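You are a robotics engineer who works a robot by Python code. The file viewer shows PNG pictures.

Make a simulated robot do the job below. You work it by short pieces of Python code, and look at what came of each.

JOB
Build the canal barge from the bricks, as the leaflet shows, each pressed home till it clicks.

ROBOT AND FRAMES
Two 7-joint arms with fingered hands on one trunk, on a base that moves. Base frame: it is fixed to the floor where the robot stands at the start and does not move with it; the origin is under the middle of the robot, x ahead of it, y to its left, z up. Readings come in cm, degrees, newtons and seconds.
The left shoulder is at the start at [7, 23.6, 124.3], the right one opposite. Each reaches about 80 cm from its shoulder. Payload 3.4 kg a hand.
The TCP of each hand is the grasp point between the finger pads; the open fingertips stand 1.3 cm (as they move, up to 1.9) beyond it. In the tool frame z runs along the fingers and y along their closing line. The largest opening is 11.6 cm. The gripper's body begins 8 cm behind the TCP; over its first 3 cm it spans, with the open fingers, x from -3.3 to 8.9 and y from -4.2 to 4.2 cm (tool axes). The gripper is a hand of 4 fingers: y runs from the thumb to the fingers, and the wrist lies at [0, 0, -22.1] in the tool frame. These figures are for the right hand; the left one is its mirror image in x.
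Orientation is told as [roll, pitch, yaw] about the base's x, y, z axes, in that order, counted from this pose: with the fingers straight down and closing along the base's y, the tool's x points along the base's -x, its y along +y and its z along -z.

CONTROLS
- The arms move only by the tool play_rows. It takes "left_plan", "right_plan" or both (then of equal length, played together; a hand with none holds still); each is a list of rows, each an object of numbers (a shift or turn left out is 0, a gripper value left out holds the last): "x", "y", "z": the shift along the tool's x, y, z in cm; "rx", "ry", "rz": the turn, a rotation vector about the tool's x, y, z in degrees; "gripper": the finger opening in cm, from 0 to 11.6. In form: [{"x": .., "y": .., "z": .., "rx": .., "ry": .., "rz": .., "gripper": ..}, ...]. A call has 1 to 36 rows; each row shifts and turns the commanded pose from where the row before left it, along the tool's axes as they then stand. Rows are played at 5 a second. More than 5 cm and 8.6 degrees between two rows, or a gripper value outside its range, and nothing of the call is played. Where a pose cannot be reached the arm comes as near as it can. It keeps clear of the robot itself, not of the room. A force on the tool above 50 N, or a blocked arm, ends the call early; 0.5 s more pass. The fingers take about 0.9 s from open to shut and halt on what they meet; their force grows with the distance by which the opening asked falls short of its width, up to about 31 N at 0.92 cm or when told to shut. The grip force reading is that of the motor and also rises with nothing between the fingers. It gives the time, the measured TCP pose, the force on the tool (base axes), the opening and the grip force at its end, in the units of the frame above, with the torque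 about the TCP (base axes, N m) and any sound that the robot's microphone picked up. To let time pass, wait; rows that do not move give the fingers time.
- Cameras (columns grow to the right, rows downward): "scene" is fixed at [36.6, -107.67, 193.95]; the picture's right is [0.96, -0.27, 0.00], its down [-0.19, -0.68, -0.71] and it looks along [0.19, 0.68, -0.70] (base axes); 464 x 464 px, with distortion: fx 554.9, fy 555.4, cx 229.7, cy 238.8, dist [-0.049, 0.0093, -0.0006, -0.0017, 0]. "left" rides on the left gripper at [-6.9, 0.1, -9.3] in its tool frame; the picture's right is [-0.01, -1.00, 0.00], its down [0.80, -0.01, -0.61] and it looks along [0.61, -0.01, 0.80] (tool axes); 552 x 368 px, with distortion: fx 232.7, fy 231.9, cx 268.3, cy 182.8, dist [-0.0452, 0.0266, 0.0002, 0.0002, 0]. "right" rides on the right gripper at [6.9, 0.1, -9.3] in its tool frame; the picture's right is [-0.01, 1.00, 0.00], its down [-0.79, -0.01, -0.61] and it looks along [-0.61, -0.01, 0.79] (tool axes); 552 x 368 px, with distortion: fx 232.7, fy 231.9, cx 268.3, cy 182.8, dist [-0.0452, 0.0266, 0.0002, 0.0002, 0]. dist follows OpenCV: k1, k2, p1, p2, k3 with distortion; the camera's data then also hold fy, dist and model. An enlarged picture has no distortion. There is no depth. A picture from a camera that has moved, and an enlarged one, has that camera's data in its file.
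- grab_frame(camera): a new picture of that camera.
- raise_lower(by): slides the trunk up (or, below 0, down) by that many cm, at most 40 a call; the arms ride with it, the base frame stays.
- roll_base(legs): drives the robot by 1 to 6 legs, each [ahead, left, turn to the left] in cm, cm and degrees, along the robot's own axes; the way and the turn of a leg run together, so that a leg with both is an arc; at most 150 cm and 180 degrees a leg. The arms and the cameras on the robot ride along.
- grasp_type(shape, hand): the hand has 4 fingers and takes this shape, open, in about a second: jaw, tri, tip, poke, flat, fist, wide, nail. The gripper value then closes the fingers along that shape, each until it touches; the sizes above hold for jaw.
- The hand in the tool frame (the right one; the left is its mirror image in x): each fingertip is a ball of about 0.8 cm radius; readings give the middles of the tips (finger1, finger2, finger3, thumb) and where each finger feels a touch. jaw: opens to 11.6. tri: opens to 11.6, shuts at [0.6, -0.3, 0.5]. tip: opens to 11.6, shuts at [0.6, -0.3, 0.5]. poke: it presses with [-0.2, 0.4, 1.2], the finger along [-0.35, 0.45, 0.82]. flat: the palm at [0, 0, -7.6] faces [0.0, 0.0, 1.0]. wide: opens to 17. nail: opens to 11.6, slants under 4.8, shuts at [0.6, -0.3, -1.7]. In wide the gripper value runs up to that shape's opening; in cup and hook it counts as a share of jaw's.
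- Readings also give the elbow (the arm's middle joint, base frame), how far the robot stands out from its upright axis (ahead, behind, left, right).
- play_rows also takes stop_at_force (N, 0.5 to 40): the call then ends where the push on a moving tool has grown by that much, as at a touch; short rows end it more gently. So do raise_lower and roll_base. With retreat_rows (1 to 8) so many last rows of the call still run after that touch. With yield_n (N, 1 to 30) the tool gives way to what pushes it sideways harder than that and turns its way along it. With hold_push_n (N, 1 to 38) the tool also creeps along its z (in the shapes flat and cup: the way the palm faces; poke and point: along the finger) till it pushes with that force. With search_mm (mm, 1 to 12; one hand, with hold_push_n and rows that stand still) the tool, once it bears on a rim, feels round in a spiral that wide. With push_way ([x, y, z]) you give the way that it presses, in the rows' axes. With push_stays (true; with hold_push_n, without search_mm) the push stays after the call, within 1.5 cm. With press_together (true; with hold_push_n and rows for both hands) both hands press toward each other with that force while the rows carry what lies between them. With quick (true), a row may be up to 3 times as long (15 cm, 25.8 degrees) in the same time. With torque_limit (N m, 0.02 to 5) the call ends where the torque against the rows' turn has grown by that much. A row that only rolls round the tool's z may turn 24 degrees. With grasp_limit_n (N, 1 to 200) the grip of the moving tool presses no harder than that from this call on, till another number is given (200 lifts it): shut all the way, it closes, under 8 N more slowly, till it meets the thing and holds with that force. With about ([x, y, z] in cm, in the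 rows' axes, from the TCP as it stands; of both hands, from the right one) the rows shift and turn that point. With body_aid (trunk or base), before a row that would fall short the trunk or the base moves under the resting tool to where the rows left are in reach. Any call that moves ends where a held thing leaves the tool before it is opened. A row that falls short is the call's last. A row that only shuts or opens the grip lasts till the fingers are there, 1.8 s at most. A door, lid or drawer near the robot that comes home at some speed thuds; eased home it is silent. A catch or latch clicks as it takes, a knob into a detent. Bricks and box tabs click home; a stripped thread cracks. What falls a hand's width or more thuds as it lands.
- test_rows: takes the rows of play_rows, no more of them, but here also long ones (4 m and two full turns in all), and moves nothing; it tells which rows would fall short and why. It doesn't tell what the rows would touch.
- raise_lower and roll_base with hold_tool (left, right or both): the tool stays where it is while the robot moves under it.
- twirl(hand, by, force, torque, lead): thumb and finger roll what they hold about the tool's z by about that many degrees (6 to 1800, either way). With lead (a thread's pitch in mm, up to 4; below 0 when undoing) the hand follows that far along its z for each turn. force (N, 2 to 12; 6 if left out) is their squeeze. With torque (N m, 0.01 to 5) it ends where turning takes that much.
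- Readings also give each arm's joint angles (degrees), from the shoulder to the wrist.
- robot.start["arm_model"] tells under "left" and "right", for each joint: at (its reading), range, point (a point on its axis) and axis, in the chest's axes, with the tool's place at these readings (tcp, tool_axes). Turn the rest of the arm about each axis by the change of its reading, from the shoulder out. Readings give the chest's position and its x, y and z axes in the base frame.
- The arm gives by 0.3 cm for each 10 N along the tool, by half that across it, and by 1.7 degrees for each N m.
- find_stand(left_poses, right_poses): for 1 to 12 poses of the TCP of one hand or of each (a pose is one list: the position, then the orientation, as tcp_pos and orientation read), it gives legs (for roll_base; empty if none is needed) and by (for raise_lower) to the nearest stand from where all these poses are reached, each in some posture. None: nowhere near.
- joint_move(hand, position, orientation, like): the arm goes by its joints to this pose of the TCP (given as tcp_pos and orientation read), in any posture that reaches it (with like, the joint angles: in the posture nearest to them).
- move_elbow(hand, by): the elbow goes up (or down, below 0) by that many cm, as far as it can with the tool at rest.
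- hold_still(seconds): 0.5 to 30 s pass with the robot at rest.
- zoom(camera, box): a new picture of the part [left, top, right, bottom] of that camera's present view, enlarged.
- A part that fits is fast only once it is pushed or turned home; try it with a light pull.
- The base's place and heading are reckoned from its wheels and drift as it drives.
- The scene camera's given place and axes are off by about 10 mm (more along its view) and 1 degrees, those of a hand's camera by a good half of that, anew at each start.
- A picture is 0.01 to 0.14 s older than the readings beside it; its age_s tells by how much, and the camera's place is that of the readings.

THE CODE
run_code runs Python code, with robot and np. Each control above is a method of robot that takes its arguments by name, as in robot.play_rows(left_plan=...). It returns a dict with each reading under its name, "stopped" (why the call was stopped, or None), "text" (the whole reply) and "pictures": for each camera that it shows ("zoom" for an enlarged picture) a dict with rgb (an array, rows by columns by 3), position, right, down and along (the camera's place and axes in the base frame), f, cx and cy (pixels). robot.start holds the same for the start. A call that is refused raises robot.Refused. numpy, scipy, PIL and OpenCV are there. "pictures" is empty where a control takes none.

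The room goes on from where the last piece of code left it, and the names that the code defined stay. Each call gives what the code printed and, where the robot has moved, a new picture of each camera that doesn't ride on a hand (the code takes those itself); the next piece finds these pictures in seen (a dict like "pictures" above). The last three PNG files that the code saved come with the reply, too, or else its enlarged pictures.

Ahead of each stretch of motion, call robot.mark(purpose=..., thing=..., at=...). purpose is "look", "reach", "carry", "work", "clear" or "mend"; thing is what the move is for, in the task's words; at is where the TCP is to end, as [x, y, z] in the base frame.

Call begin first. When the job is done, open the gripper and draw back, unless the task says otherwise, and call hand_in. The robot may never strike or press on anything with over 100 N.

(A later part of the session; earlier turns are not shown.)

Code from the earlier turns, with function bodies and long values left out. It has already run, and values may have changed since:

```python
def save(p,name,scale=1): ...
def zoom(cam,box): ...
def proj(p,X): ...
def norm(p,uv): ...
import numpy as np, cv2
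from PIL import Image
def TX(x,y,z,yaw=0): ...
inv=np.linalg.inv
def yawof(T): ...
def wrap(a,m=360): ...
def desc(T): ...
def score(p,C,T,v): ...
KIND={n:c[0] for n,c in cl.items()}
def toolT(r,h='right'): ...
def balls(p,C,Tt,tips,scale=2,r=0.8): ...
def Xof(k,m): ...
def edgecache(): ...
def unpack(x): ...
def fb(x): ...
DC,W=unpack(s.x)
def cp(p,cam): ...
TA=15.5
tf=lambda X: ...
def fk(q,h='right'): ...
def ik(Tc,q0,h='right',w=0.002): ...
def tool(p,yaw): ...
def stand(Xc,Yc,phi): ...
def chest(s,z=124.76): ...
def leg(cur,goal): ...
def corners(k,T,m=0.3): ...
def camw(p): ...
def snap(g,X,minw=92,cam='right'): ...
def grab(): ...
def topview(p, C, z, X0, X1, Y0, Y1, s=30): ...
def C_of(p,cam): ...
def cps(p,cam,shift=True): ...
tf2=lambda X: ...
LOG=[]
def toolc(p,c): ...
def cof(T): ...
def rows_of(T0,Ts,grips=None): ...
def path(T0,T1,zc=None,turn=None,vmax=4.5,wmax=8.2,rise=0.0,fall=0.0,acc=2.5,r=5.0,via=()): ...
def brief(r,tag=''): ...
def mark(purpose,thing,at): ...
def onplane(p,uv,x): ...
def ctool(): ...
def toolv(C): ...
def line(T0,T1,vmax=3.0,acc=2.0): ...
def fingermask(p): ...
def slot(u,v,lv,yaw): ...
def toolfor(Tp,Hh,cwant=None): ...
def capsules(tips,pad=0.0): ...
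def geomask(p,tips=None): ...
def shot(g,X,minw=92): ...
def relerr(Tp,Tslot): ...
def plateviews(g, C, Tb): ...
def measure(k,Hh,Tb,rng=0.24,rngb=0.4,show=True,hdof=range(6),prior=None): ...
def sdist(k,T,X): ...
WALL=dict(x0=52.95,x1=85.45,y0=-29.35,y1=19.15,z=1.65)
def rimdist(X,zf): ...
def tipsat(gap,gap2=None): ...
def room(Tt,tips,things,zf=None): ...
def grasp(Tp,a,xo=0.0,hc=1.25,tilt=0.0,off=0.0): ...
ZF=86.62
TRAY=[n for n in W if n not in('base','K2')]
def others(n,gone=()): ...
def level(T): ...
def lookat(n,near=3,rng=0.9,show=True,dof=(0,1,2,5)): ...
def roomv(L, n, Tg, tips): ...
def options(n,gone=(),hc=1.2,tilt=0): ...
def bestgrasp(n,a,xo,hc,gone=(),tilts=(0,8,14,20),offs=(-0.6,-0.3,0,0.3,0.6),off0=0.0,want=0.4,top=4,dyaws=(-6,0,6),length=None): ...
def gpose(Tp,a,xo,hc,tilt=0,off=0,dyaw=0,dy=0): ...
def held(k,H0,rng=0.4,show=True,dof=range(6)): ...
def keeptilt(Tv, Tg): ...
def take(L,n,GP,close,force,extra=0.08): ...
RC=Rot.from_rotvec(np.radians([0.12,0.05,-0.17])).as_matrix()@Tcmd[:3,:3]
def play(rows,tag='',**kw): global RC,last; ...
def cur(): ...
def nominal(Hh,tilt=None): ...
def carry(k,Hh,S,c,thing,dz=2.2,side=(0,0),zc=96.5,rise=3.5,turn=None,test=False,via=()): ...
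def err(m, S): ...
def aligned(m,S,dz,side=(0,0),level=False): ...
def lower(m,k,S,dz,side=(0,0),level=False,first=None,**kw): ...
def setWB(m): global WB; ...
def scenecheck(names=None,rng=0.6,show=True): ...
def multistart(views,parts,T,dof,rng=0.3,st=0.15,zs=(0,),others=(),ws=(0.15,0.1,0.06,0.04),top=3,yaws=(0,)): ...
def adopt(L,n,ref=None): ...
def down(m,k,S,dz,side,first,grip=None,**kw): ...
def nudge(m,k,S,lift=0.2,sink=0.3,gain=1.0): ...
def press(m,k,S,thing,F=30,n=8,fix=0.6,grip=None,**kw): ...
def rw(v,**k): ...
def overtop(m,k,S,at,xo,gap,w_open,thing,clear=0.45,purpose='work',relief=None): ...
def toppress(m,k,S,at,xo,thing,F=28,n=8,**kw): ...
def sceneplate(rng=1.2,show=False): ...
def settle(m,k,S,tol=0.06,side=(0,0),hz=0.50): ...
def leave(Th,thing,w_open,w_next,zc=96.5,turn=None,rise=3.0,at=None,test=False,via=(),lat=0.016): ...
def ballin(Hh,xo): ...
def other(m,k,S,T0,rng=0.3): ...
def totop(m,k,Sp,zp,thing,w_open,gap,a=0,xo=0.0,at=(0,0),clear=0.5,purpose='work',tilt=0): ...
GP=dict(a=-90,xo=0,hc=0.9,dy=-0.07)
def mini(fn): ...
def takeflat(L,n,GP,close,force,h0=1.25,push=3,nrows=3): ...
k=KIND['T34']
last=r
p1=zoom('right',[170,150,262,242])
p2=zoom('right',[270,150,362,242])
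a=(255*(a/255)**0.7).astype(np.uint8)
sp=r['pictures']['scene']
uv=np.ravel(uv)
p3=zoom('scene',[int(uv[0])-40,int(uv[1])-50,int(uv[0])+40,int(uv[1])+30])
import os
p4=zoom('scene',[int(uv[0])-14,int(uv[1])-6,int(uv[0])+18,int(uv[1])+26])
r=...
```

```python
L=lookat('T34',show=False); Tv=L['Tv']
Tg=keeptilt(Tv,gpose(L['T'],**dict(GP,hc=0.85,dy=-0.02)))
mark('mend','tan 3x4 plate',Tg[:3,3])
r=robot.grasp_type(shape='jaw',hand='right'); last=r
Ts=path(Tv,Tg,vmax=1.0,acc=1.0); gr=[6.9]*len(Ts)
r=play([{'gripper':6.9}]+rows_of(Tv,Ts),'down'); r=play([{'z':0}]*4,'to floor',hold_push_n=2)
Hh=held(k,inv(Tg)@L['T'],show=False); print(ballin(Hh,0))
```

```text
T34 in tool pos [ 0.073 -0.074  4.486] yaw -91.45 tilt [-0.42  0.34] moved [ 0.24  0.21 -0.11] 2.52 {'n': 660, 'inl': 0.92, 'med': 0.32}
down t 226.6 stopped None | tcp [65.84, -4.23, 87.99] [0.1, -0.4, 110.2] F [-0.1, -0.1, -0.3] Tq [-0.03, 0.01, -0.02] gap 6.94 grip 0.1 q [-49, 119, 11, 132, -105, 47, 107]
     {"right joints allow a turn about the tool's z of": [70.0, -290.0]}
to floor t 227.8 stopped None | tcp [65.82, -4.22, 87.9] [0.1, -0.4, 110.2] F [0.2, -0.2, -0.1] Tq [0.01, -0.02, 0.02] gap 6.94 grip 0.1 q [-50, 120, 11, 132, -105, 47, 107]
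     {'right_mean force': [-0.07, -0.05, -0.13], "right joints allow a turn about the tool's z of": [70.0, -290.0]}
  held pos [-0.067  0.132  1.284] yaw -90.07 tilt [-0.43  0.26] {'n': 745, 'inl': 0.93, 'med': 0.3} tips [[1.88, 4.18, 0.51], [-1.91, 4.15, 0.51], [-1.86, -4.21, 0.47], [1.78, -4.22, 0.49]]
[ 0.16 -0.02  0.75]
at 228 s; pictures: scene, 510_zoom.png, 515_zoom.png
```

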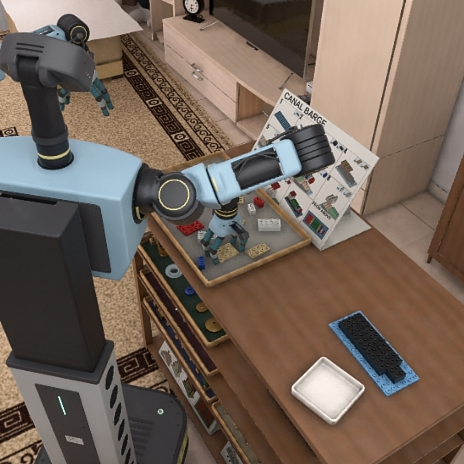

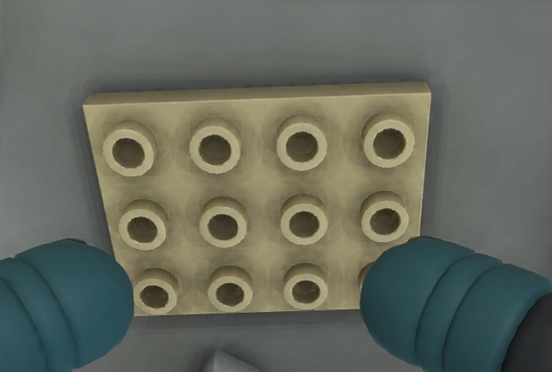

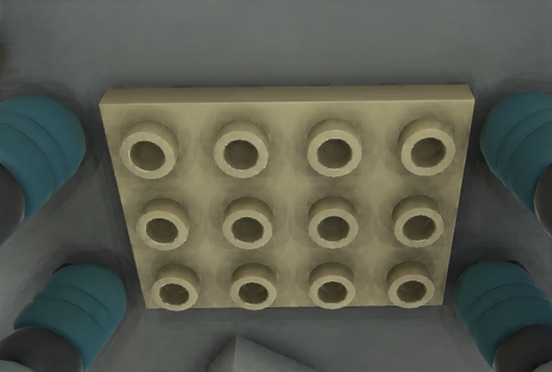

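```python
r=play([{'z':0.09},{'z':0},{'gripper':5.6},{'z':0},{'z':0}],'light pinch',grasp_limit_n=2)
Hh=held(k,Hh,show=False); print(ballin(Hh,0))
```

```text
light pinch t 229.1 stopped None | tcp [65.81, -4.25, 87.88] [0.0, -0.3, 110.2] F [0.3, 0.0, 3.4] Tq [0.0, -0.04, 0.01] gap 6.15 grip 2.2 q [-50, 120, 11, 132, -105, 47, 107]
     {'right_mean force': [0.42, -0.44, 3.39], 'right_touch': [[2.02, 3.73, 1.05], [-1.89, 3.13, 0.8], [-1.68, -3.84, 1.09], [1.91, -3.78, 1.11]], "right joints allow a turn about the tool's z of": [70.0, -290.0]}
  held pos [-8.700e-02  1.000e-03  1.248e+00] yaw -89.65 tilt [-0.42  0.14] {'n': 718, 'inl': 0.91, 'med': 0.31} tips [[1.86, 3.86, 0.47], [-1.88, 3.71, 0.55], [-1.83, -3.91, 0.57], [1.83, -3.97, 0.45]]
[ 0.08 -0.06  0.7 ]
at 229 s; pictures: scene, 519_zoom.png
```

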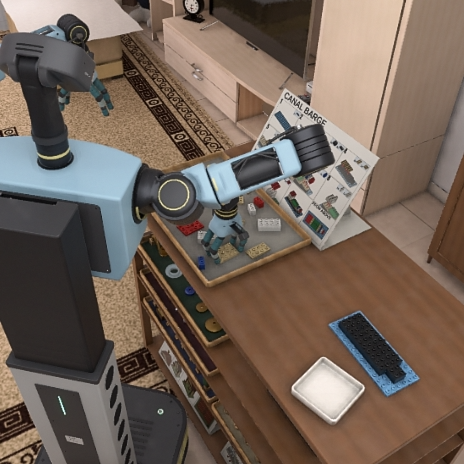

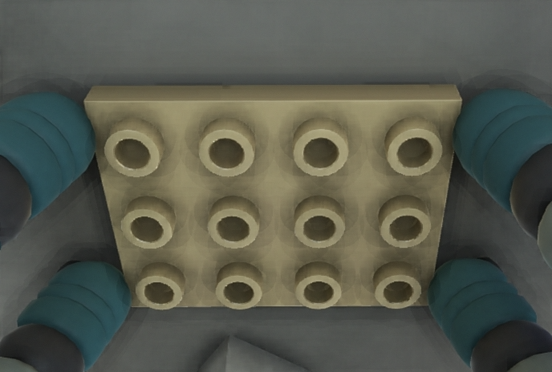

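```python
u=RC.T@np.array([0,0,1.])
z0=last['right_tcp_pos'][2]
r=play([rw(u*0.08),rw(u*0.08),{'z':0},{'z':0}],'ease up')
Hh=held(k,Hh,show=False); print(ballin(Hh,0), r['right_tcp_pos'][2]-z0)
```

```text
ease up t 230.0 stopped None | tcp [65.8, -4.26, 87.89] [0.2, -0.4, 110.2] F [-0.1, -0.1, 1.2] Tq [0.02, -0.03, -0.01] gap 6.1 grip 2.3 q [-49, 120, 11, 132, -105, 47, 107]
     {'right_mean force': [-0.04, 0.54, 1.24], 'right_touch': [[2.01, 3.11, 0.86], [-1.82, 3.14, 0.83], [-1.82, -3.44, 0.92], [2.0, -3.41, 0.88]], "right joints allow a turn about the tool's z of": [70.0, -290.0]}
  held pos [-0.096 -0.017  1.263] yaw -89.66 tilt [-0.43  0.21] {'n': 718, 'inl': 0.93, 'med': 0.31} tips [[1.86, 3.86, 0.47], [-1.88, 3.71, 0.55], [-1.83, -3.91, 0.57], [1.83, -3.97, 0.45]]
[ 0.06 -0.07  0.71] 0.010000000000005116
at 230 s; pictures: scene, 523_zoom.png
```

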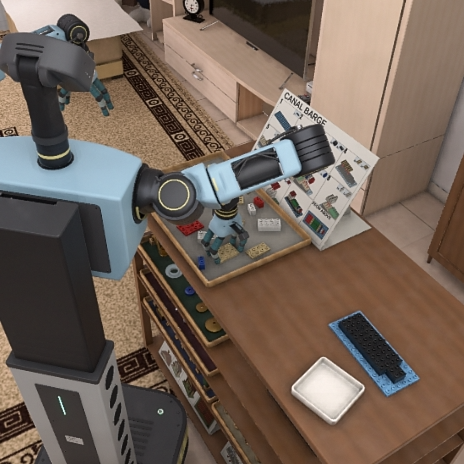

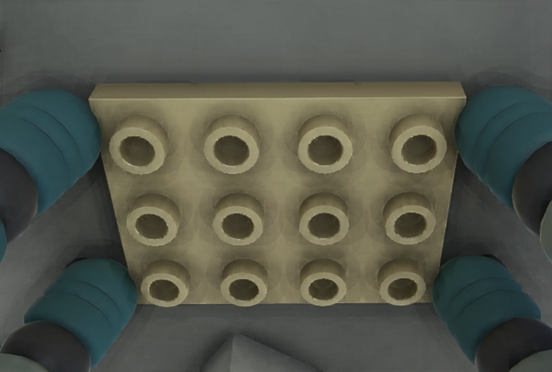

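```python
r=play([rw(u*0.1),rw(u*0.1),rw(u*0.1),{'z':0},{'z':0}],'ease up')
Hh=held(k,Hh,show=False); print(ballin(Hh,0), r['right_tcp_pos'][2]-z0)
```

```text
ease up t 231.4 stopped None | tcp [65.75, -4.26, 88.25] [0.2, -0.4, 110.2] F [-0.1, 0.3, 0.9] Tq [-0.01, -0.04, 0.01] gap 5.41 grip 1.5 q [-48, 119, 10, 133, -104, 47, 107]
     {'right_mean force': [0.31, 0.08, 0.68], 'right_touch': [[1.67, 2.83, 0.78], [-1.76, 2.8, 0.88], [-1.69, -2.93, 0.84], [1.67, -3.0, 0.75]], "right joints allow a turn about the tool's z of": [70.0, -290.0]}
  held pos [-1.040e-01 -1.000e-03  1.669e+00] yaw -90.37 tilt [-0.4   0.23] {'n': 676, 'inl': 0.92, 'med': 0.32} tips [[1.9, 3.41, 0.4], [-1.92, 3.49, 0.5], [-1.93, -3.55, 0.46], [1.87, -3.5, 0.56]]
[ 0.04 -0.07  1.15] 0.37000000000000455
at 231 s; pictures: scene, 527_zoom.png
```

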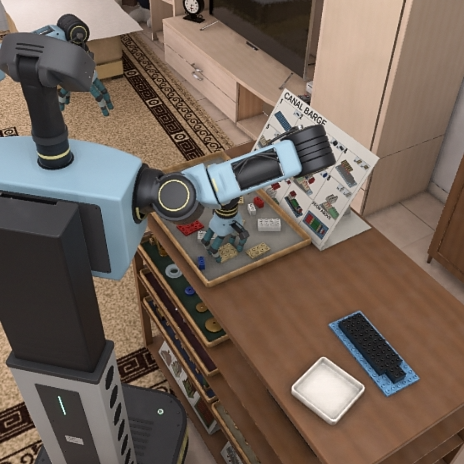

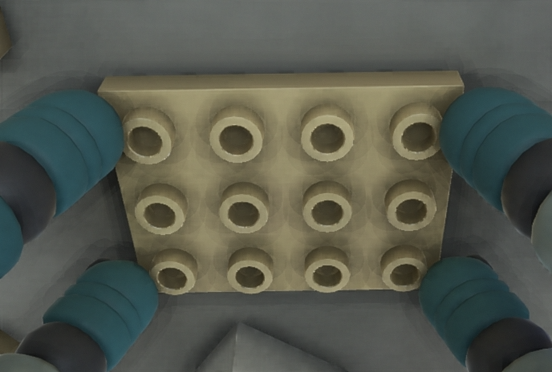

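```python
r=play([{'gripper':6.7},{'z':0.25},{'z':0.25}],'reopen',grasp_limit_n=15)
r=play([{'z':0}]*6,'to floor',hold_push_n=18)
r=play([{'gripper':3.6},{'z':0}],'firm pinch',hold_push_n=18,grasp_limit_n=15)
Hh=held(k,TX(0,0,-0.4)@Hh); print(ballin(Hh,0))
```

```text
reopen t 233.0 stopped None | tcp [65.94, -4.28, 87.9] [0.2, -0.3, 110.2] F [0.4, 0.3, 2.4] Tq [-0.01, -0.12, 0.0] gap 6.71 grip 0.1 q [-50, 120, 11, 132, -105, 47, 107]
     {'right_touch': [None, None, None, [2.01, -4.6, 1.27]], "right joints allow a turn about the tool's z of": [70.0, -290.0]}
to floor t 234.7 stopped None | tcp [65.92, -4.27, 87.87] [-0.2, -0.2, 110.2] F [0.2, -1.1, 20.7] Tq [-0.19, -0.12, 0.0] gap 6.8 grip 0.1 q [-50, 120, 12, 132, -105, 47, 107]
     {'right_mean force': [1.37, -1.06, 15.86], 'right_touch': [[1.91, 4.53, 1.33], [-1.82, 4.63, 1.25], [-1.78, -4.53, 1.22], [1.87, -4.58, 1.31]], "right joints allow a turn about the tool's z of": [70.0, -290.0]}
firm pinch t 235.6 stopped None | tcp [65.9, -4.32, 87.86] [-0.1, -0.2, 110.2] F [0.1, -1.3, 16.7] Tq [-0.01, -0.03, 0.03] gap 5.85 grip 5.3 q [-50, 120, 12, 132, -105, 47, 107]
     {'right_mean force': [0.57, -0.57, 17.97], 'right_touch': [[1.94, 3.82, 1.07], [-1.83, 3.54, 0.92], [-1.83, -3.62, 1.1], [1.94, -3.48, 1.04]], "right joints allow a turn about the tool's z of": [70.0, -290.0]}
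  held pos [0.003 0.1   1.228] yaw -90.03 tilt [-0.2   0.02] {'n': 697, 'inl': 0.92, 'med': 0.33} tips [[1.96, 3.78, 0.48], [-1.85, 3.71, 0.49], [-1.98, -3.65, 0.51], [1.88, -3.75, 0.51]]
[0.08 0.02 0.69]
at 236 s; pictures: scene, o1.png, h.png
```

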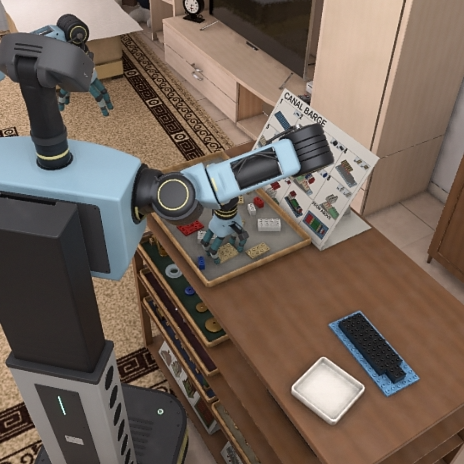

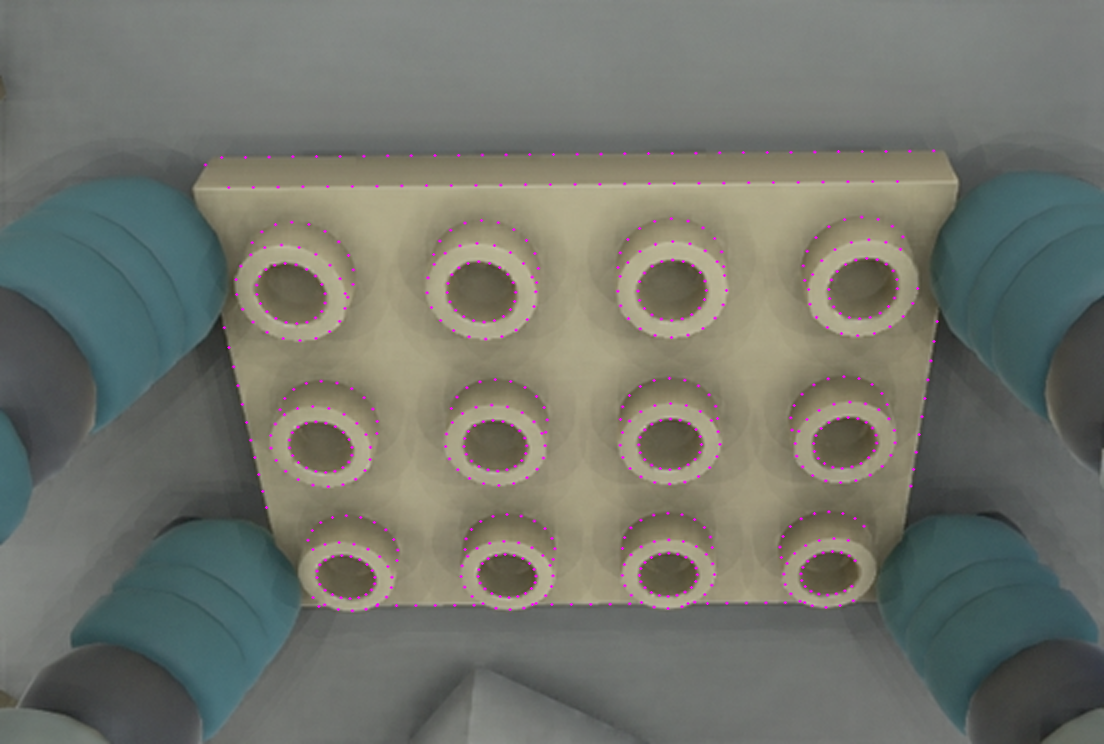

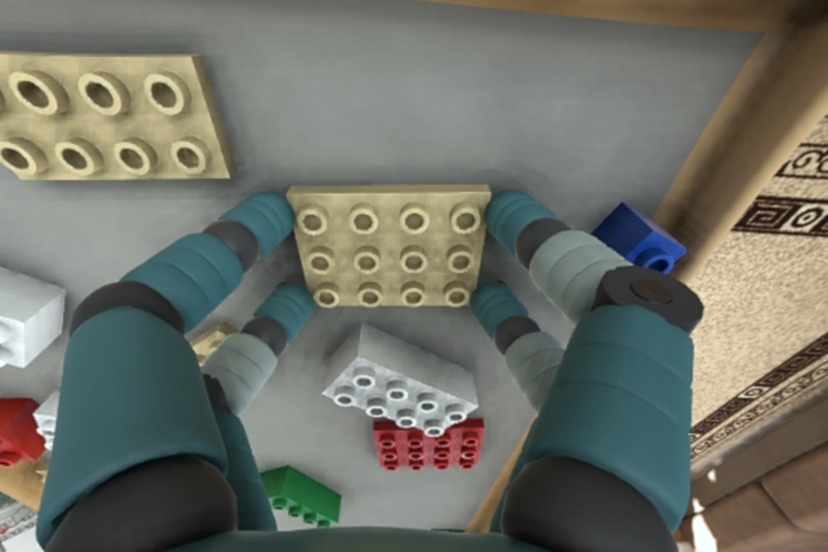

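```python
for tag,rows,kw,r in LOG:
    if r['time_s'] in (17.5,44.8,63.1,74.0,76.0,117.3,123.0,140.3,145.2,165.2,191.6) or (r['time_s']<17.5 and r['time_s']>8):
        print(r['time_s'],tag,kw,rows[-1] if rows else None); print('   ',{k_[6:]:v for k_,v in r.items() if k_ in('right_tcp_pos','right_contact_force','right_wrist_torque','right_finger_gap','right_grip_force','right_fingertips','right_touch','right_shape')})
print(sorted(os.listdir('.'),key=lambda s:int(s.split('_')[0]) if s[0].isdigit() else -1)[:140])
```

```text
9.0 hover K2 {} {'x': 0.1273, 'y': -0.0426, 'z': 0.1641, 'rx': 0.0015, 'ry': 0.0, 'rz': -0.9346, 'gripper': 4.6}
    {'tcp_pos': [75.38, 28.62, 94.79], 'contact_force': [0.7, 0.2, -0.1], 'wrist_torque': [-0.01, -0.02, 0.0], 'finger_gap': 4.65, 'grip_force': 0.0, 'shape': 'tip', 'fingertips': [[1.92, 3.11, 0.39], [-1.94, 3.11, 0.46], [-1.87, -3.04, 0.36], [1.82, -3.08, 0.44]]}
10.5 down {} {'x': 0.0243, 'y': 0.0006, 'z': 0.3749, 'rx': 0.0, 'ry': -0.0, 'rz': -0.0096}
    {'tcp_pos': [75.91, 28.74, 88.64], 'contact_force': [0.1, 0.4, 0.2], 'wrist_torque': [-0.03, 0.02, 0.03], 'finger_gap': 4.65, 'grip_force': 0.0, 'shape': 'tip', 'fingertips': [[1.92, 3.11, 0.39], [-1.94, 3.11, 0.46], [-1.87, -3.04, 0.36], [1.82, -3.08, 0.44]]}
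11.9 close {} {'gripper': 2.15}
    {'tcp_pos': [75.98, 28.66, 89.34], 'contact_force': [2.6, 0.6, 7.9], 'wrist_torque': [-0.05, 0.19, -0.05], 'finger_gap': 1.53, 'grip_force': 4.3, 'shape': 'tip', 'fingertips': [[1.96, 0.46, -0.09], [-1.85, 0.59, -0.05], [-1.93, -0.64, 0.0], [1.8, -0.76, 0.09]]}
12.8 reopen {} {'gripper': 4.8}
    {'tcp_pos': [76.04, 28.54, 90.02], 'contact_force': [0.0, 0.0, 0.4], 'wrist_torque': [-0.02, 0.03, -0.02], 'finger_gap': 4.77, 'grip_force': 0.0, 'shape': 'tip', 'fingertips': [[1.94, 3.2, 0.41], [-1.91, 3.4, 0.34], [-1.95, -3.18, 0.47], [1.82, -3.23, 0.56]]}
15.1 slide back {} {'y': 0.6, 'x': -0.05, 'z': 0.2}
    {'tcp_pos': [75.66, 27.46, 90.86], 'contact_force': [-0.7, 0.3, 0.6], 'wrist_torque': [-0.01, -0.03, 0.01], 'finger_gap': 4.78, 'grip_force': 0.0, 'shape': 'tip', 'fingertips': [[1.94, 3.2, 0.41], [-1.88, 3.29, 0.41], [-1.95, -3.18, 0.47], [1.82, -3.23, 0.56]]}
16.3 down {} {'z': 0.39}
    {'tcp_pos': [75.74, 26.9, 88.04], 'contact_force': [0.7, 0.0, -0.3], 'wrist_torque': [-0.03, -0.02, 0.0], 'finger_gap': 4.37, 'grip_force': 0.1, 'shape': 'tip', 'fingertips': [[1.93, 2.98, 0.44], [-1.88, 2.83, 0.41], [-1.99, -2.89, 0.42], [1.8, -3.03, 0.38]]}
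17.5 close {'grasp_limit_n': 10} {'gripper': 2.0}
    {'tcp_pos': [75.62, 26.97, 88.36], 'contact_force': [-0.2, 0.0, 0.8], 'wrist_torque': [-0.05, 0.04, 0.03], 'finger_gap': 2.47, 'grip_force': 9.6, 'shape': 'tip', 'fingertips': [[1.87, 1.92, 0.41], [-1.94, 1.86, 0.44], [-1.9, -1.86, 0.37], [1.76, -1.8, 0.41]], 'touch': [[1.97, 1.58, 0.37], [-1.91, 1.63, 0.44], [-1.89, -1.54, 0.4], [1.81, -1.44, 0.4]]}
44.8 press {'hold_push_n': 30} {'z': 0}
    {'tcp_pos': [90.09, -40.01, 88.39], 'contact_force': [-0.4, 1.4, 29.4], 'wrist_torque': [0.08, 0.08, 0.02], 'finger_gap': 2.39, 'grip_force': 9.3, 'shape': 'tip', 'fingertips': [[1.86, 1.84, 0.38], [-1.91, 1.78, 0.44], [-1.9, -1.73, 0.4], [1.78, -1.76, 0.33]], 'touch': [[1.92, 1.64, 0.4], [-1.88, 1.65, 0.5], [-1.88, -1.54, 0.35], [1.82, -1.55, 0.43]]}
63.1 carry {} {'x': -0.0025, 'y': -0.0014, 'z': 0.306, 'rx': 0.0, 'ry': -0.0, 'rz': 0.0}
    {'tcp_pos': [85.11, -41.35, 91.4], 'contact_force': [0.7, -0.1, 0.6], 'wrist_torque': [0.0, 0.0, 0.0], 'finger_gap': 4.57, 'grip_force': 3.8, 'shape': 'tip', 'fingertips': [[1.85, 3.62, 0.54], [-1.89, 2.34, 0.38], [-1.93, -2.48, 0.35], [1.93, -3.23, 0.54]], 'touch': [[1.98, 3.37, 0.53], None, None, [1.89, -3.05, 0.49]]}
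74.0 close {'grasp_limit_n': 22} {'gripper': 0.0}
    {'tcp_pos': [85.07, -41.72, 89.02], 'contact_force': [-0.2, 0.3, 0.3], 'wrist_torque': [-0.04, -0.01, 0.05], 'finger_gap': 3.68, 'grip_force': 21.9, 'shape': 'tip', 'fingertips': [[1.85, 3.75, 0.43], [-1.96, 0.39, 0.33], [-1.92, -0.55, 0.37], [1.89, -3.46, 0.45]], 'touch': [[1.86, 3.25, 0.48], None, None, [1.87, -3.06, 0.46]]}
76.0 press {'hold_push_n': 31} {'z': 0}
    {'tcp_pos': [85.03, -41.51, 88.24], 'contact_force': [-2.3, 1.2, 28.9], 'wrist_torque': [0.15, -0.49, 0.05], 'finger_gap': 3.65, 'grip_force': 22.1, 'shape': 'tip', 'fingertips': [[1.95, 3.79, 0.38], [-1.96, 0.39, 0.33], [-1.92, -0.55, 0.37], [1.89, -3.46, 0.45]], 'touch': [[1.76, 3.31, 0.49], None, None, [1.9, -3.09, 0.36]]}
117.3 take K1 {'grasp_limit_n': 10} {'gripper': 2.0}
    {'tcp_pos': [72.85, 33.59, 88.4], 'contact_force': [-1.2, -0.5, 16.1], 'wrist_torque': [0.08, 0.02, 0.06], 'finger_gap': 2.38, 'grip_force': 9.6, 'shape': 'tip', 'fingertips': [[1.95, 1.86, 0.45], [-1.94, 1.91, 0.5], [-1.88, -1.81, 0.42], [1.86, -1.84, 0.38]], 'touch': [[1.87, 1.62, 0.41], [-1.9, 1.64, 0.4], [-1.92, -1.52, 0.38], [1.92, -1.61, 0.44]]}
123.0 carry {} {'x': 0.0004, 'y': -0.0004, 'z': 0.3096, 'rx': -0.0, 'ry': -0.0, 'rz': 0.0009}
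    {'tcp_pos': [90.45, -37.23, 93.0], 'contact_force': [0.7, -0.8, -0.3], 'wrist_torque': [-0.01, 0.0, -0.02], 'finger_gap': 2.28, 'grip_force': 9.2, 'shape': 'tip', 'fingertips': [[1.9, 1.78, 0.4], [-1.94, 1.91, 0.5], [-1.88, -1.74, 0.36], [1.86, -1.84, 0.38]], 'touch': [[1.89, 1.61, 0.4], [-1.93, 1.57, 0.41], [-1.89, -1.53, 0.38], [1.89, -1.52, 0.36]]}
140.3 take K5 {'grasp_limit_n': 3} {'gripper': 2.2}
    {'tcp_pos': [56.36, 15.08, 88.74], 'contact_force': [-0.8, -0.5, 16.4], 'wrist_torque': [0.15, -0.01, -0.04], 'finger_gap': 2.74, 'grip_force': 3.3, 'shape': 'tip', 'fingertips': [[1.89, 2.11, 0.41], [-1.88, 2.08, 0.35], [-1.88, -2.09, 0.41], [1.77, -1.89, 0.36]], 'touch': [[1.87, 1.58, 0.39], None, None, [1.81, -1.47, 0.4]]}
145.2 carry {} {'x': -0.0, 'y': 0.0011, 'z': 0.3076, 'rx': -0.0, 'ry': 0.0, 'rz': 0.0}
    {'tcp_pos': [89.84, -49.19, 91.21], 'contact_force': [-0.2, 0.7, -1.3], 'wrist_torque': [0.02, 0.0, -0.01], 'finger_gap': 2.54, 'grip_force': 3.0, 'shape': 'tip', 'fingertips': [[1.96, 2.0, 0.42], [-1.9, 1.95, 0.38], [-1.87, -1.88, 0.42], [1.8, -1.88, 0.42]], 'touch': [[1.87, 1.61, 0.34], [-1.85, 1.66, 0.37], [-1.9, -1.59, 0.42], [1.79, -1.59, 0.34]]}
165.2 take K6 {'grasp_limit_n': 8} {'gripper': 1.6}
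    {'tcp_pos': [81.38, -3.74, 88.5], 'contact_force': [0.8, 0.1, -0.4], 'wrist_torque': [0.02, 0.03, 0.02], 'finger_gap': 2.46, 'grip_force': 8.2, 'shape': 'tip', 'fingertips': [[1.93, 1.06, 0.09], [-1.88, 2.1, 0.4], [-1.91, -2.08, 0.37], [1.8, -1.49, 0.27]], 'touch': [None, [-1.95, 1.63, 0.39], [-1.82, -1.58, 0.45], None]}
191.6 press {'hold_push_n': 22, 'push_way': [-0.1700210168647122, -0.0019890795476468796, 0.9854384290186993]} {'z': 0}
    {'tcp_pos': [92.84, -53.82, 88.61], 'contact_force': [1.1, -0.2, 20.9], 'wrist_torque': [0.36, 0.03, -0.01], 'finger_gap': 1.96, 'grip_force': 16.0, 'shape': 'tip', 'fingertips': [[1.97, 0.34, -0.07], [-1.88, 2.1, 0.4], [-1.84, -2.0, 0.31], [1.76, -0.67, 0.12]], 'touch': [None, [-1.93, 1.63, 0.46], [-1.83, -1.62, 0.44], None]}
['o3.png', 'p1.png', 'p10.png', 'p3.png', 'now.json', 'lib13.py', '.link', 'lib9.py', 'lib3.py', '.new', 'lib12.py', 'p5.png', 'p9.png', 'p2.png', 'lib4.py', 'p7.png', '.mark', 'lib8.py', 'o0.png', 's.png', 'h.png', 'lib11.py', '.shown', 's2.png', 'z3.png', 'z1.png', 'lib10.py', 'lib6.py', 'o1.png', 'p8.png', 'lib15.py', 'p12.png', 'p4.png', 'lib.py', 'p6.png', 'lib14.py', 'lib2.py', 'printed.txt', 'lib5.py', 'left.png', 'o2.png', 'lib7.py', 'pics', 'z2.png', 'nails.png', 'p11.png', 'right.png']
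at 236 s; pictures: none, as the robot has not moved
```

```python
fl=sorted(os.listdir('pics'),key=lambda s:int(s.split('_')[0]) if s[0].isdigit() else -1); print(len(fl)); print(fl[:260])
```

```text
870
['000_scene.png', '000_left.json', '000_left.png', '000_scene.json', '000_right.png', '000_right.json', '001_scene.png', '001_scene.json', '002_zoom.json', '002_zoom.png', '003_zoom.json', '003_zoom.png', '004_zoom.png', '004_zoom.json', '005_left.json', '005_left.png', '006_right.json', '006_right.png', '007_zoom.json', '007_zoom.png', '008_zoom.png', '008_zoom.json', '009_zoom.png', '009_zoom.json', '010_zoom.json', '010_zoom.png', '011_zoom.png', '011_zoom.json', '012_zoom.json', '012_zoom.png', '013_zoom.json', '013_zoom.png', '014_zoom.json', '014_zoom.png', '015_zoom.json', '015_zoom.png', '016_zoom.json', '016_zoom.png', '017_zoom.json', '017_zoom.png', '018_zoom.png', '018_zoom.json', '019_zoom.json', '019_zoom.png', '020_zoom.png', '020_zoom.json', '021_zoom.png', '021_zoom.json', '022_zoom.json', '022_zoom.png', '023_zoom.png', '023_zoom.json', '024_zoom.json', '024_zoom.png', '025_zoom.json', '025_zoom.png', '026_zoom.json', '026_zoom.png', '027_zoom.json', '027_zoom.png', '028_zoom.png', '028_zoom.json', '029_zoom.png', '029_zoom.json', '030_zoom.json', '030_zoom.png', '031_zoom.json', '031_zoom.png', '032_zoom.json', '032_zoom.png', '033_zoom.png', '033_zoom.json', '034_zoom.json', '034_zoom.png', '035_zoom.png', '035_zoom.json', '036_zoom.json', '036_zoom.png', '037_zoom.png', '037_zoom.json', '038_zoom.json', '038_zoom.png', '039_zoom.json', '039_zoom.png', '040_zoom.json', '040_zoom.png', '041_zoom.json', '041_zoom.png', '042_zoom.png', '042_zoom.json', '043_zoom.json', '043_zoom.png', '044_zoom.png', '044_zoom.json', '045_zoom.png', '045_zoom.json',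 '046_zoom.json', '046_zoom.png', '047_zoom.json', '047_zoom.png', '048_zoom.json', '048_zoom.png', '049_zoom.json', '049_zoom.png', '050_zoom.json', '050_zoom.png', '051_zoom.json', '051_zoom.png', '053_right.png', '053_right.json', '054_scene.json', '054_scene.png', '055_zoom.json', '055_zoom.png', '056_zoom.png', '056_zoom.json', '057_zoom.png', '057_zoom.json', '058_zoom.json', '058_zoom.png', '059_zoom.png', '059_zoom.json', '060_zoom.json', '060_zoom.png', '061_zoom.png', '061_zoom.json', '062_zoom.png', '062_zoom.json', '063_zoom.json', '063_zoom.png', '064_zoom.json', '064_zoom.png', '065_zoom.json', '065_zoom.png', '066_zoom.json', '066_zoom.png', '067_zoom.png', '067_zoom.json', '068_zoom.png', '068_zoom.json', '069_zoom.json', '069_zoom.png', '070_zoom.json', '070_zoom.png', '071_zoom.json', '071_zoom.png', '072_zoom.json', '072_zoom.png', '073_zoom.png', '073_zoom.json', '075_right.json', '075_right.png', '076_scene.json', '076_scene.png', '078_scene.json', '078_scene.png', '080_right.json', '080_right.png', '081_scene.png', '081_scene.json', '082_zoom.json', '082_zoom.png', '083_zoom.png', '083_zoom.json', '084_zoom.json', '084_zoom.png', '085_zoom.json', '085_zoom.png', '086_zoom.json', '086_zoom.png', '087_zoom.png', '087_zoom.json', '088_zoom.json', '088_zoom.png', '089_zoom.json', '089_zoom.png', '090_zoom.json', '090_zoom.png', '091_zoom.png', '091_zoom.json', '092_zoom.png', '092_zoom.json', '095_right.png', '095_right.json', '096_zoom.png', '096_zoom.json', '097_scene.json', '097_scene.png', '098_zoom.png', '098_zoom.json', '099_zoom.png', '099_zoom.json', '100_zoom.json', '100_zoom.png', '101_zoom.json', '101_zoom.png', '103_right.png', '103_right.json', '104_zoom.png', '104_zoom.json', '105_scene.json', '105_scene.png', '106_zoom.png', '106_zoom.json',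 '107_zoom.json', '107_zoom.png', '108_zoom.json', '108_zoom.png', '110_right.json', '110_right.png', '111_zoom.json', '111_zoom.png', '112_scene.png', '112_scene.json', '114_right.json', '114_right.png', '115_zoom.json', '115_zoom.png', '117_right.json', '117_right.png', '118_zoom.png', '118_zoom.json', '119_scene.png', '119_scene.json', '121_scene.png', '121_scene.json', '123_right.png', '123_right.json', '124_zoom.json', '124_zoom.png', '125_zoom.png', '125_zoom.json', '126_scene.json', '126_scene.png', '127_zoom.png', '127_zoom.json', '128_zoom.json', '128_zoom.png', '129_zoom.png', '129_zoom.json', '131_right.json', '131_right.png', '132_zoom.json', '132_zoom.png', '133_zoom.png', '133_zoom.json', '134_zoom.png', '134_zoom.json', '135_scene.json', '135_scene.png', '137_right.json', '137_right.png', '138_zoom.json', '138_zoom.png', '139_zoom.json', '139_zoom.png', '140_zoom.json', '140_zoom.png', '141_scene.json', '141_scene.png']
at 236 s; pictures: none, as the robot has not moved
```

```python
rs=[s for s in fl if s.endswith('_right.png')]; print(rs)
ims=[np.array(Image.open('pics/'+s).convert('RGB')) for s in ['111_zoom.png','115_zoom.png','118_zoom.png','124_zoom.png']]
ims=[np.array(Image.fromarray(i).resize((690,465))) for i in ims]
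A=np.vstack([np.hstack(ims[:2]),np.hstack(ims[2:])]); Image.fromarray((255*(A/255)**0.6).astype(np.uint8)).save('old.png')
```

```text
['000_right.png', '006_right.png', '053_right.png', '075_right.png', '080_right.png', '095_right.png', '103_right.png', '110_right.png', '114_right.png', '117_right.png', '123_right.png', '131_right.png', '137_right.png', '143_right.png', '149_right.png', '155_right.png', '162_right.png', '172_right.png', '176_right.png', '180_right.png', '185_right.png', '191_right.png', '197_right.png', '203_right.png', '209_right.png', '215_right.png', '221_right.png', '227_right.png', '242_right.png', '245_right.png', '250_right.png', '255_right.png', '260_right.png', '266_right.png', '272_right.png', '278_right.png', '284_right.png', '290_right.png', '296_right.png', '302_right.png', '309_right.png', '313_right.png', '319_right.png', '327_right.png', '333_right.png', '338_right.png', '343_right.png', '348_right.png', '355_right.png', '361_right.png', '366_right.png', '372_right.png', '378_right.png', '384_right.png', '390_right.png', '397_right.png', '401_right.png', '405_right.png', '410_right.png', '416_right.png', '423_right.png', '430_right.png', '436_right.png', '442_right.png', '448_right.png', '455_right.png', '458_right.png', '462_right.png', '466_right.png', '469_right.png', '473_right.png', '477_right.png', '480_right.png', '483_right.png', '487_right.png', '491_right.png', '497_right.png', '500_right.png', '502_right.png', '509_right.png', '514_right.png', '518_right.png', '522_right.png', '526_right.png', '532_right.png']
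at 236 s; pictures: old.png
```

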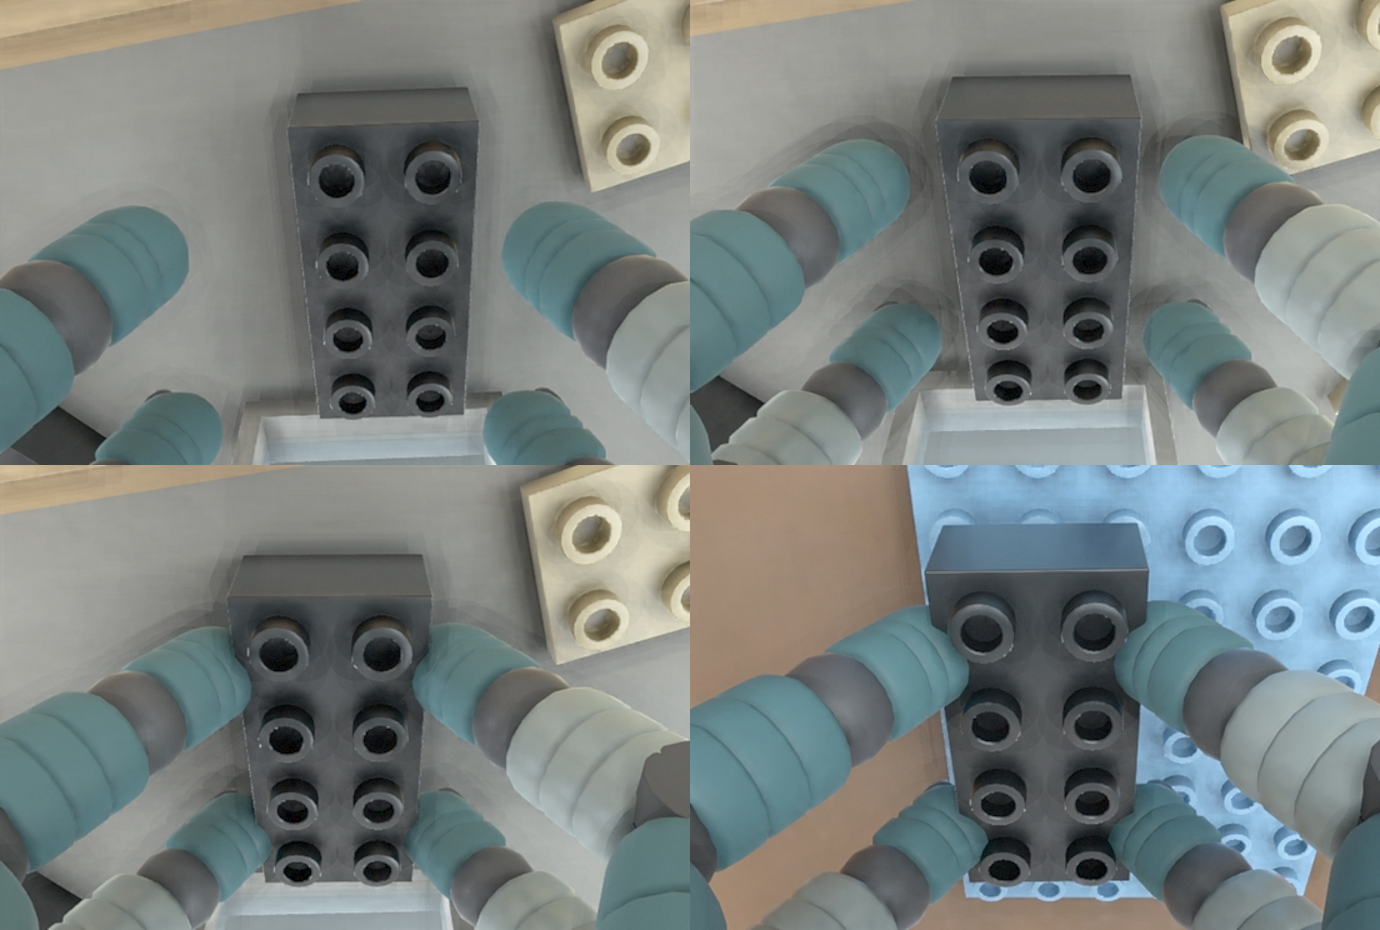

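```python
r=robot.hold_still(seconds=1.0); last=r; brief(r,'wait'); print(r['right_fingertips'])
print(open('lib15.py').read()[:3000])
```

```text
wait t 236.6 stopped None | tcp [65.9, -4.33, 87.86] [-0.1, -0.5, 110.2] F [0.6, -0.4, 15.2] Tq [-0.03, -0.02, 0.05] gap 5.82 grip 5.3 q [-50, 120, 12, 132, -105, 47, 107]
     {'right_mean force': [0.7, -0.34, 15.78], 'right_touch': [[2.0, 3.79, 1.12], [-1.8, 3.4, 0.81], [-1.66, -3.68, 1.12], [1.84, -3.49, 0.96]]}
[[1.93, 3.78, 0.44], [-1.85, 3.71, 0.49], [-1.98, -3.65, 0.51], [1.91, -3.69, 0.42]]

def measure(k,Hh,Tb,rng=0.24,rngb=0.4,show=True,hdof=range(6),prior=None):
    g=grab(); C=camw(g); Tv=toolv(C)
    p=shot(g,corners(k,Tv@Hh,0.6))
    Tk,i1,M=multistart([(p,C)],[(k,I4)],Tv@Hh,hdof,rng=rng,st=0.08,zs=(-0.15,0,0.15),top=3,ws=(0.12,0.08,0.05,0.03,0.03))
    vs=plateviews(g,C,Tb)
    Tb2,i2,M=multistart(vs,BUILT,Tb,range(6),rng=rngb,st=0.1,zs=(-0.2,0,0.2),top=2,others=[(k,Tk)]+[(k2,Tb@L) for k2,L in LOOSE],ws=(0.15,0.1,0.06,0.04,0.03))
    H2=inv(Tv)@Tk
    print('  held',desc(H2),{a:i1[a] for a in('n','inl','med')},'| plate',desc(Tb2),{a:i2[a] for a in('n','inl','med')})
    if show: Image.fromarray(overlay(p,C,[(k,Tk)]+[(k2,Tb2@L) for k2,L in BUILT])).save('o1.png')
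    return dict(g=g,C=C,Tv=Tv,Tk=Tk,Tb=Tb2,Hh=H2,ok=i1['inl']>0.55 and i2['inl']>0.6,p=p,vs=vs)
at 237 s; pictures: scene
```

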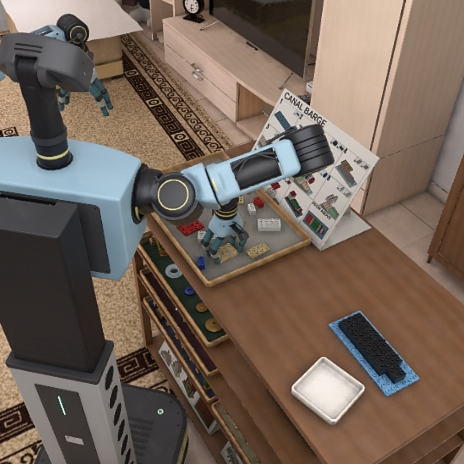

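```python
g=grab(); Cc=ctool()
def onx(uv,x=1.9):
    d=Cc[:3,:3]@np.r_[np.ravel(norm(g,np.array([uv],float)))[:2],1]; o=Cc[:3,3]; t=(x-o[0])/d[0]; return (o+t*d).round(2)
for nm,uv in dict(tipL=(190,167),jointL=(152,184),tipR=(317,167),jointR=(352,184),knR=(465,215),tip57=(328,156),j57=(357,177),kn57=(460,212),tip73=(353,143),j73=(368,162),kn73=(438,203)).items(): print(nm,onx(uv))
print(WALL, ZF)
for n in TRAY: print(n,tf2(W[n][:3,3]).round(1),round(wrap(yawof(W[n])-TA),1))
```

```text
tipL [ 1.9   0.2  -4.34]
jointL [ 1.9   0.92 -2.87]
tipR [ 1.9  -2.67 -6.6 ]
jointR [ 1.9  -3.92 -6.76]
knR [ 1.9  -7.83 -8.1 ]
tip57 [ 1.9  -2.64 -7.06]
j57 [ 1.9  -3.82 -7.03]
kn57 [ 1.9  -7.56 -8.07]
tip73 [ 1.9  -2.84 -7.74]
j73 [ 1.9  -3.62 -7.58]
kn73 [ 1.9  -6.62 -7.87]
{'x0': np.float64(52.67018034019891), 'x1': np.float64(85.17018034019891), 'y0': np.float64(-29.87), 'y1': np.float64(18.833363188519744), 'z': 1.65} 86.62
T34 [[ 62.  -21.8  86.6]] 2.3
Ta [[75.8 -3.8 86.6]] -28.1
Tb [[ 70.6 -14.3  86.6]] 40.0
Tc [[ 70.4 -25.8  86.6]] 4.5
T23 [[82.4 -0.8 86.6]] -79.9
G1 [[67.8  0.2 86.6]] 123.1
Wa [[ 61.2 -15.   86.6]] -30.4
Wb [[ 78.7 -19.1  86.6]] -29.7
WN [[75.2  6.5 86.6]] -97.1
R34 [[59.  -7.7 86.6]] 6.9
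bl [[ 54.4 -22.6  86.6]] 67.4
wh [[ 78.1 -10.8  86.6]] 72.4
re [[81.9 -9.2 86.6]] 91.0
G2 [[55.1 12.8 86.6]] 89.2
at 237 s; pictures: none, as the robot has not moved
```

```python
W['T34']=TX(*W['T34'][:3,3],yawof(W['T34'])+2.5)
n='Tb'; k=KIND[n]
for a in (0,180):
    Tg=grasp(W[n],a,0,0.87); print(a,round(cof(Tg)))
a=[a for a in(0,180) if abs(wrap(cof(grasp(W[n],a,0,0.87))+140))<20][0]
Th=grasp(W[n],a,0,3.9); print(desc(Th))
rows=leave(Th,'tan 2x4 plate',6.9,6.9,zc=92.0,rise=2.5,test=True)
```

```text
0 40
180 -140
pos [71.818  5.038 90.963] yaw -124.50 tilt [0. 0.]
13 every row is in reach
right fingertips at the last pose, as now bent (base frame): [[67.5, 5.6, 90.5], [69.7, 8.7, 90.4], [75.9, 4.5, 90.5], [73.7, 1.4, 90.6]]
at 237 s; pictures: scene
```

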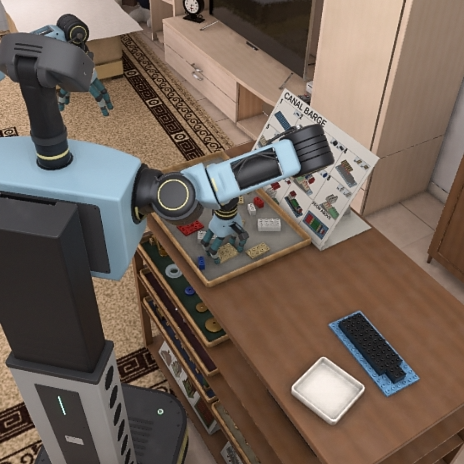

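```python
leave(Th,'tan 2x4 plate',6.9,8.0,zc=92.0,rise=2.5,at=Th[:3,3]-[0,0,4.9])
r=robot.grasp_type(shape='nail',hand='right'); last=r
r=play([{'gripper':5.1},{'z':0},{'z':0}],'narrow',grasp_limit_n=5); print(r['right_fingertips'])
L=lookat('Tb'); save(L['g'],'h.png',2)
```

```text
to tan 2x4 plate t 240.1 stopped None | tcp [71.75, 5.21, 90.96] [0.0, 0.0, 55.6] F [0.0, 0.0, -0.3] Tq [0.01, 0.01, -0.01] gap 7.93 grip 0.1 q [-56, 130, 25, 110, -79, 49, 141]
     {"right joints allow a turn about the tool's z of": [40.0, -310.0]}
narrow t 242.9 stopped None | tcp [71.72, 5.2, 90.94] [0.0, -0.2, 55.7] F [-0.1, -0.2, 0.6] Tq [0.0, -0.01, 0.01] gap 5.14 grip 0.0 q [-56, 130, 25, 110, -80, 49, 142]
     {'right_mean force': [-0.01, 0.03, -0.3], "right joints allow a turn about the tool's z of": [40.0, -310.0]}
[[1.94, 3.15, -1.21], [-1.87, 3.07, -1.11], [-1.92, -3.09, -1.1], [1.87, -3.04, -1.13]]
   Tb in tool pos [-0.215 -0.104  4.369] yaw -179.76 tilt [-0.08  0.  ] moved [ 0.2   0.48 -0.12] 0.07 {'n': 521, 'inl': 0.95, 'med': 0.28}
at 243 s; pictures: scene, o1.png, h.png
```

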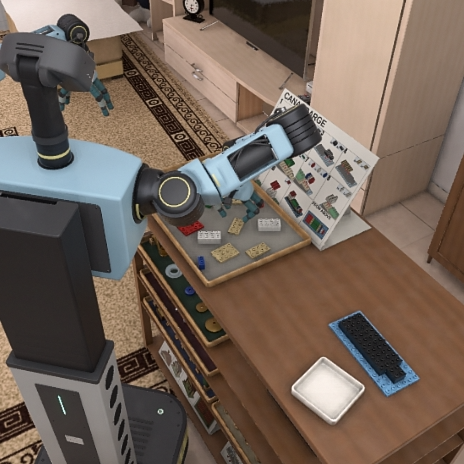

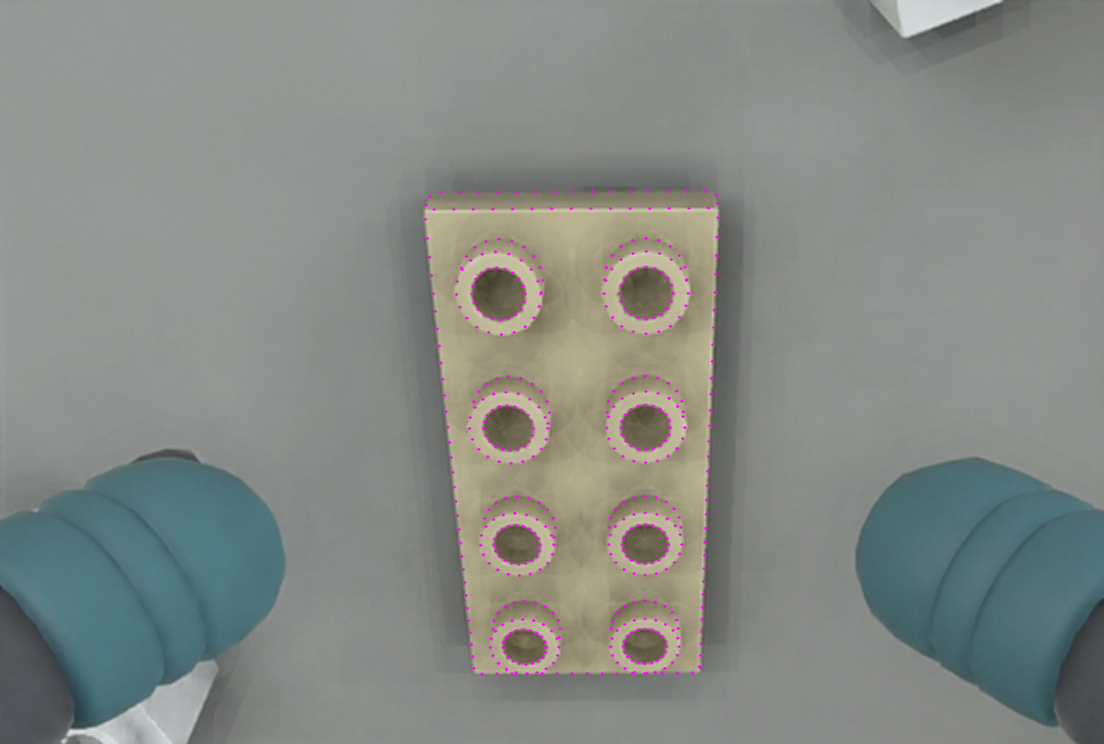

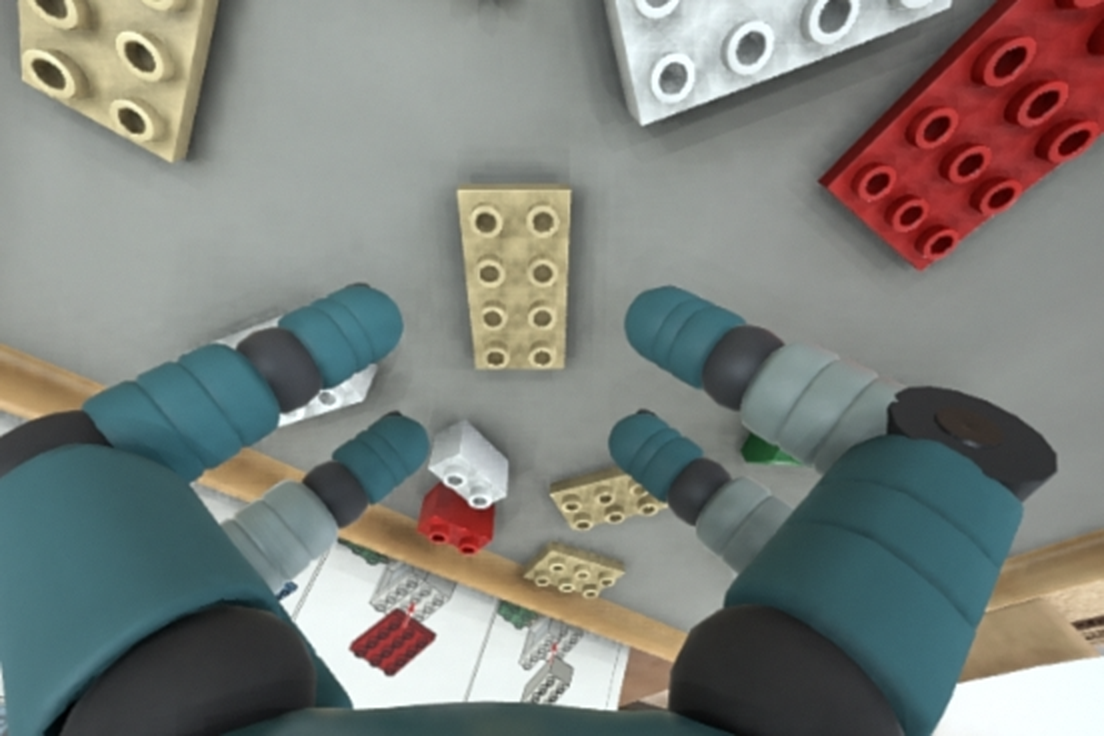

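```python
Tv=L['Tv']; Tg=keeptilt(Tv,gpose(L['T'],a,0,1.0,dy=-0.02))   # ball 0.43 ahead of the TCP in this helper
Tg[2,3]=Tv[2,3]-3.2
Ts=path(Tv,Tg,vmax=1.5,acc=1.5); rows=rows_of(Tv,Ts,[4.4]*len(Ts))
r=play(rows+[{'z':0}],'down'); print(r['right_fingertips'])
Hh=held(k,inv(Tg)@L['T'])
```

```text
down t 244.6 stopped None | tcp [72.04, 5.12, 87.73] [0.1, 0.0, 55.2] F [-0.3, 0.1, -0.4] Tq [-0.02, -0.01, -0.01] gap 4.27 grip 0.0 q [-62, 132, 25, 107, -81, 45, 142]
     {"right joints allow a turn about the tool's z of": [40.0, -310.0]}
[[1.9, 2.64, -1.5], [-1.86, 2.55, -1.54], [-1.94, -2.51, -1.53], [1.88, -2.7, -1.46]]
  held pos [-0.025  0.157  1.069] yaw 179.78 tilt [-0.27  0.3 ] {'n': 514, 'inl': 0.91, 'med': 0.28} tips [[1.9, 2.64, -1.5], [-1.86, 2.55, -1.54], [-1.94, -2.51, -1.53], [1.88, -2.7, -1.46]]
at 245 s; pictures: scene, o1.png, h.png
```

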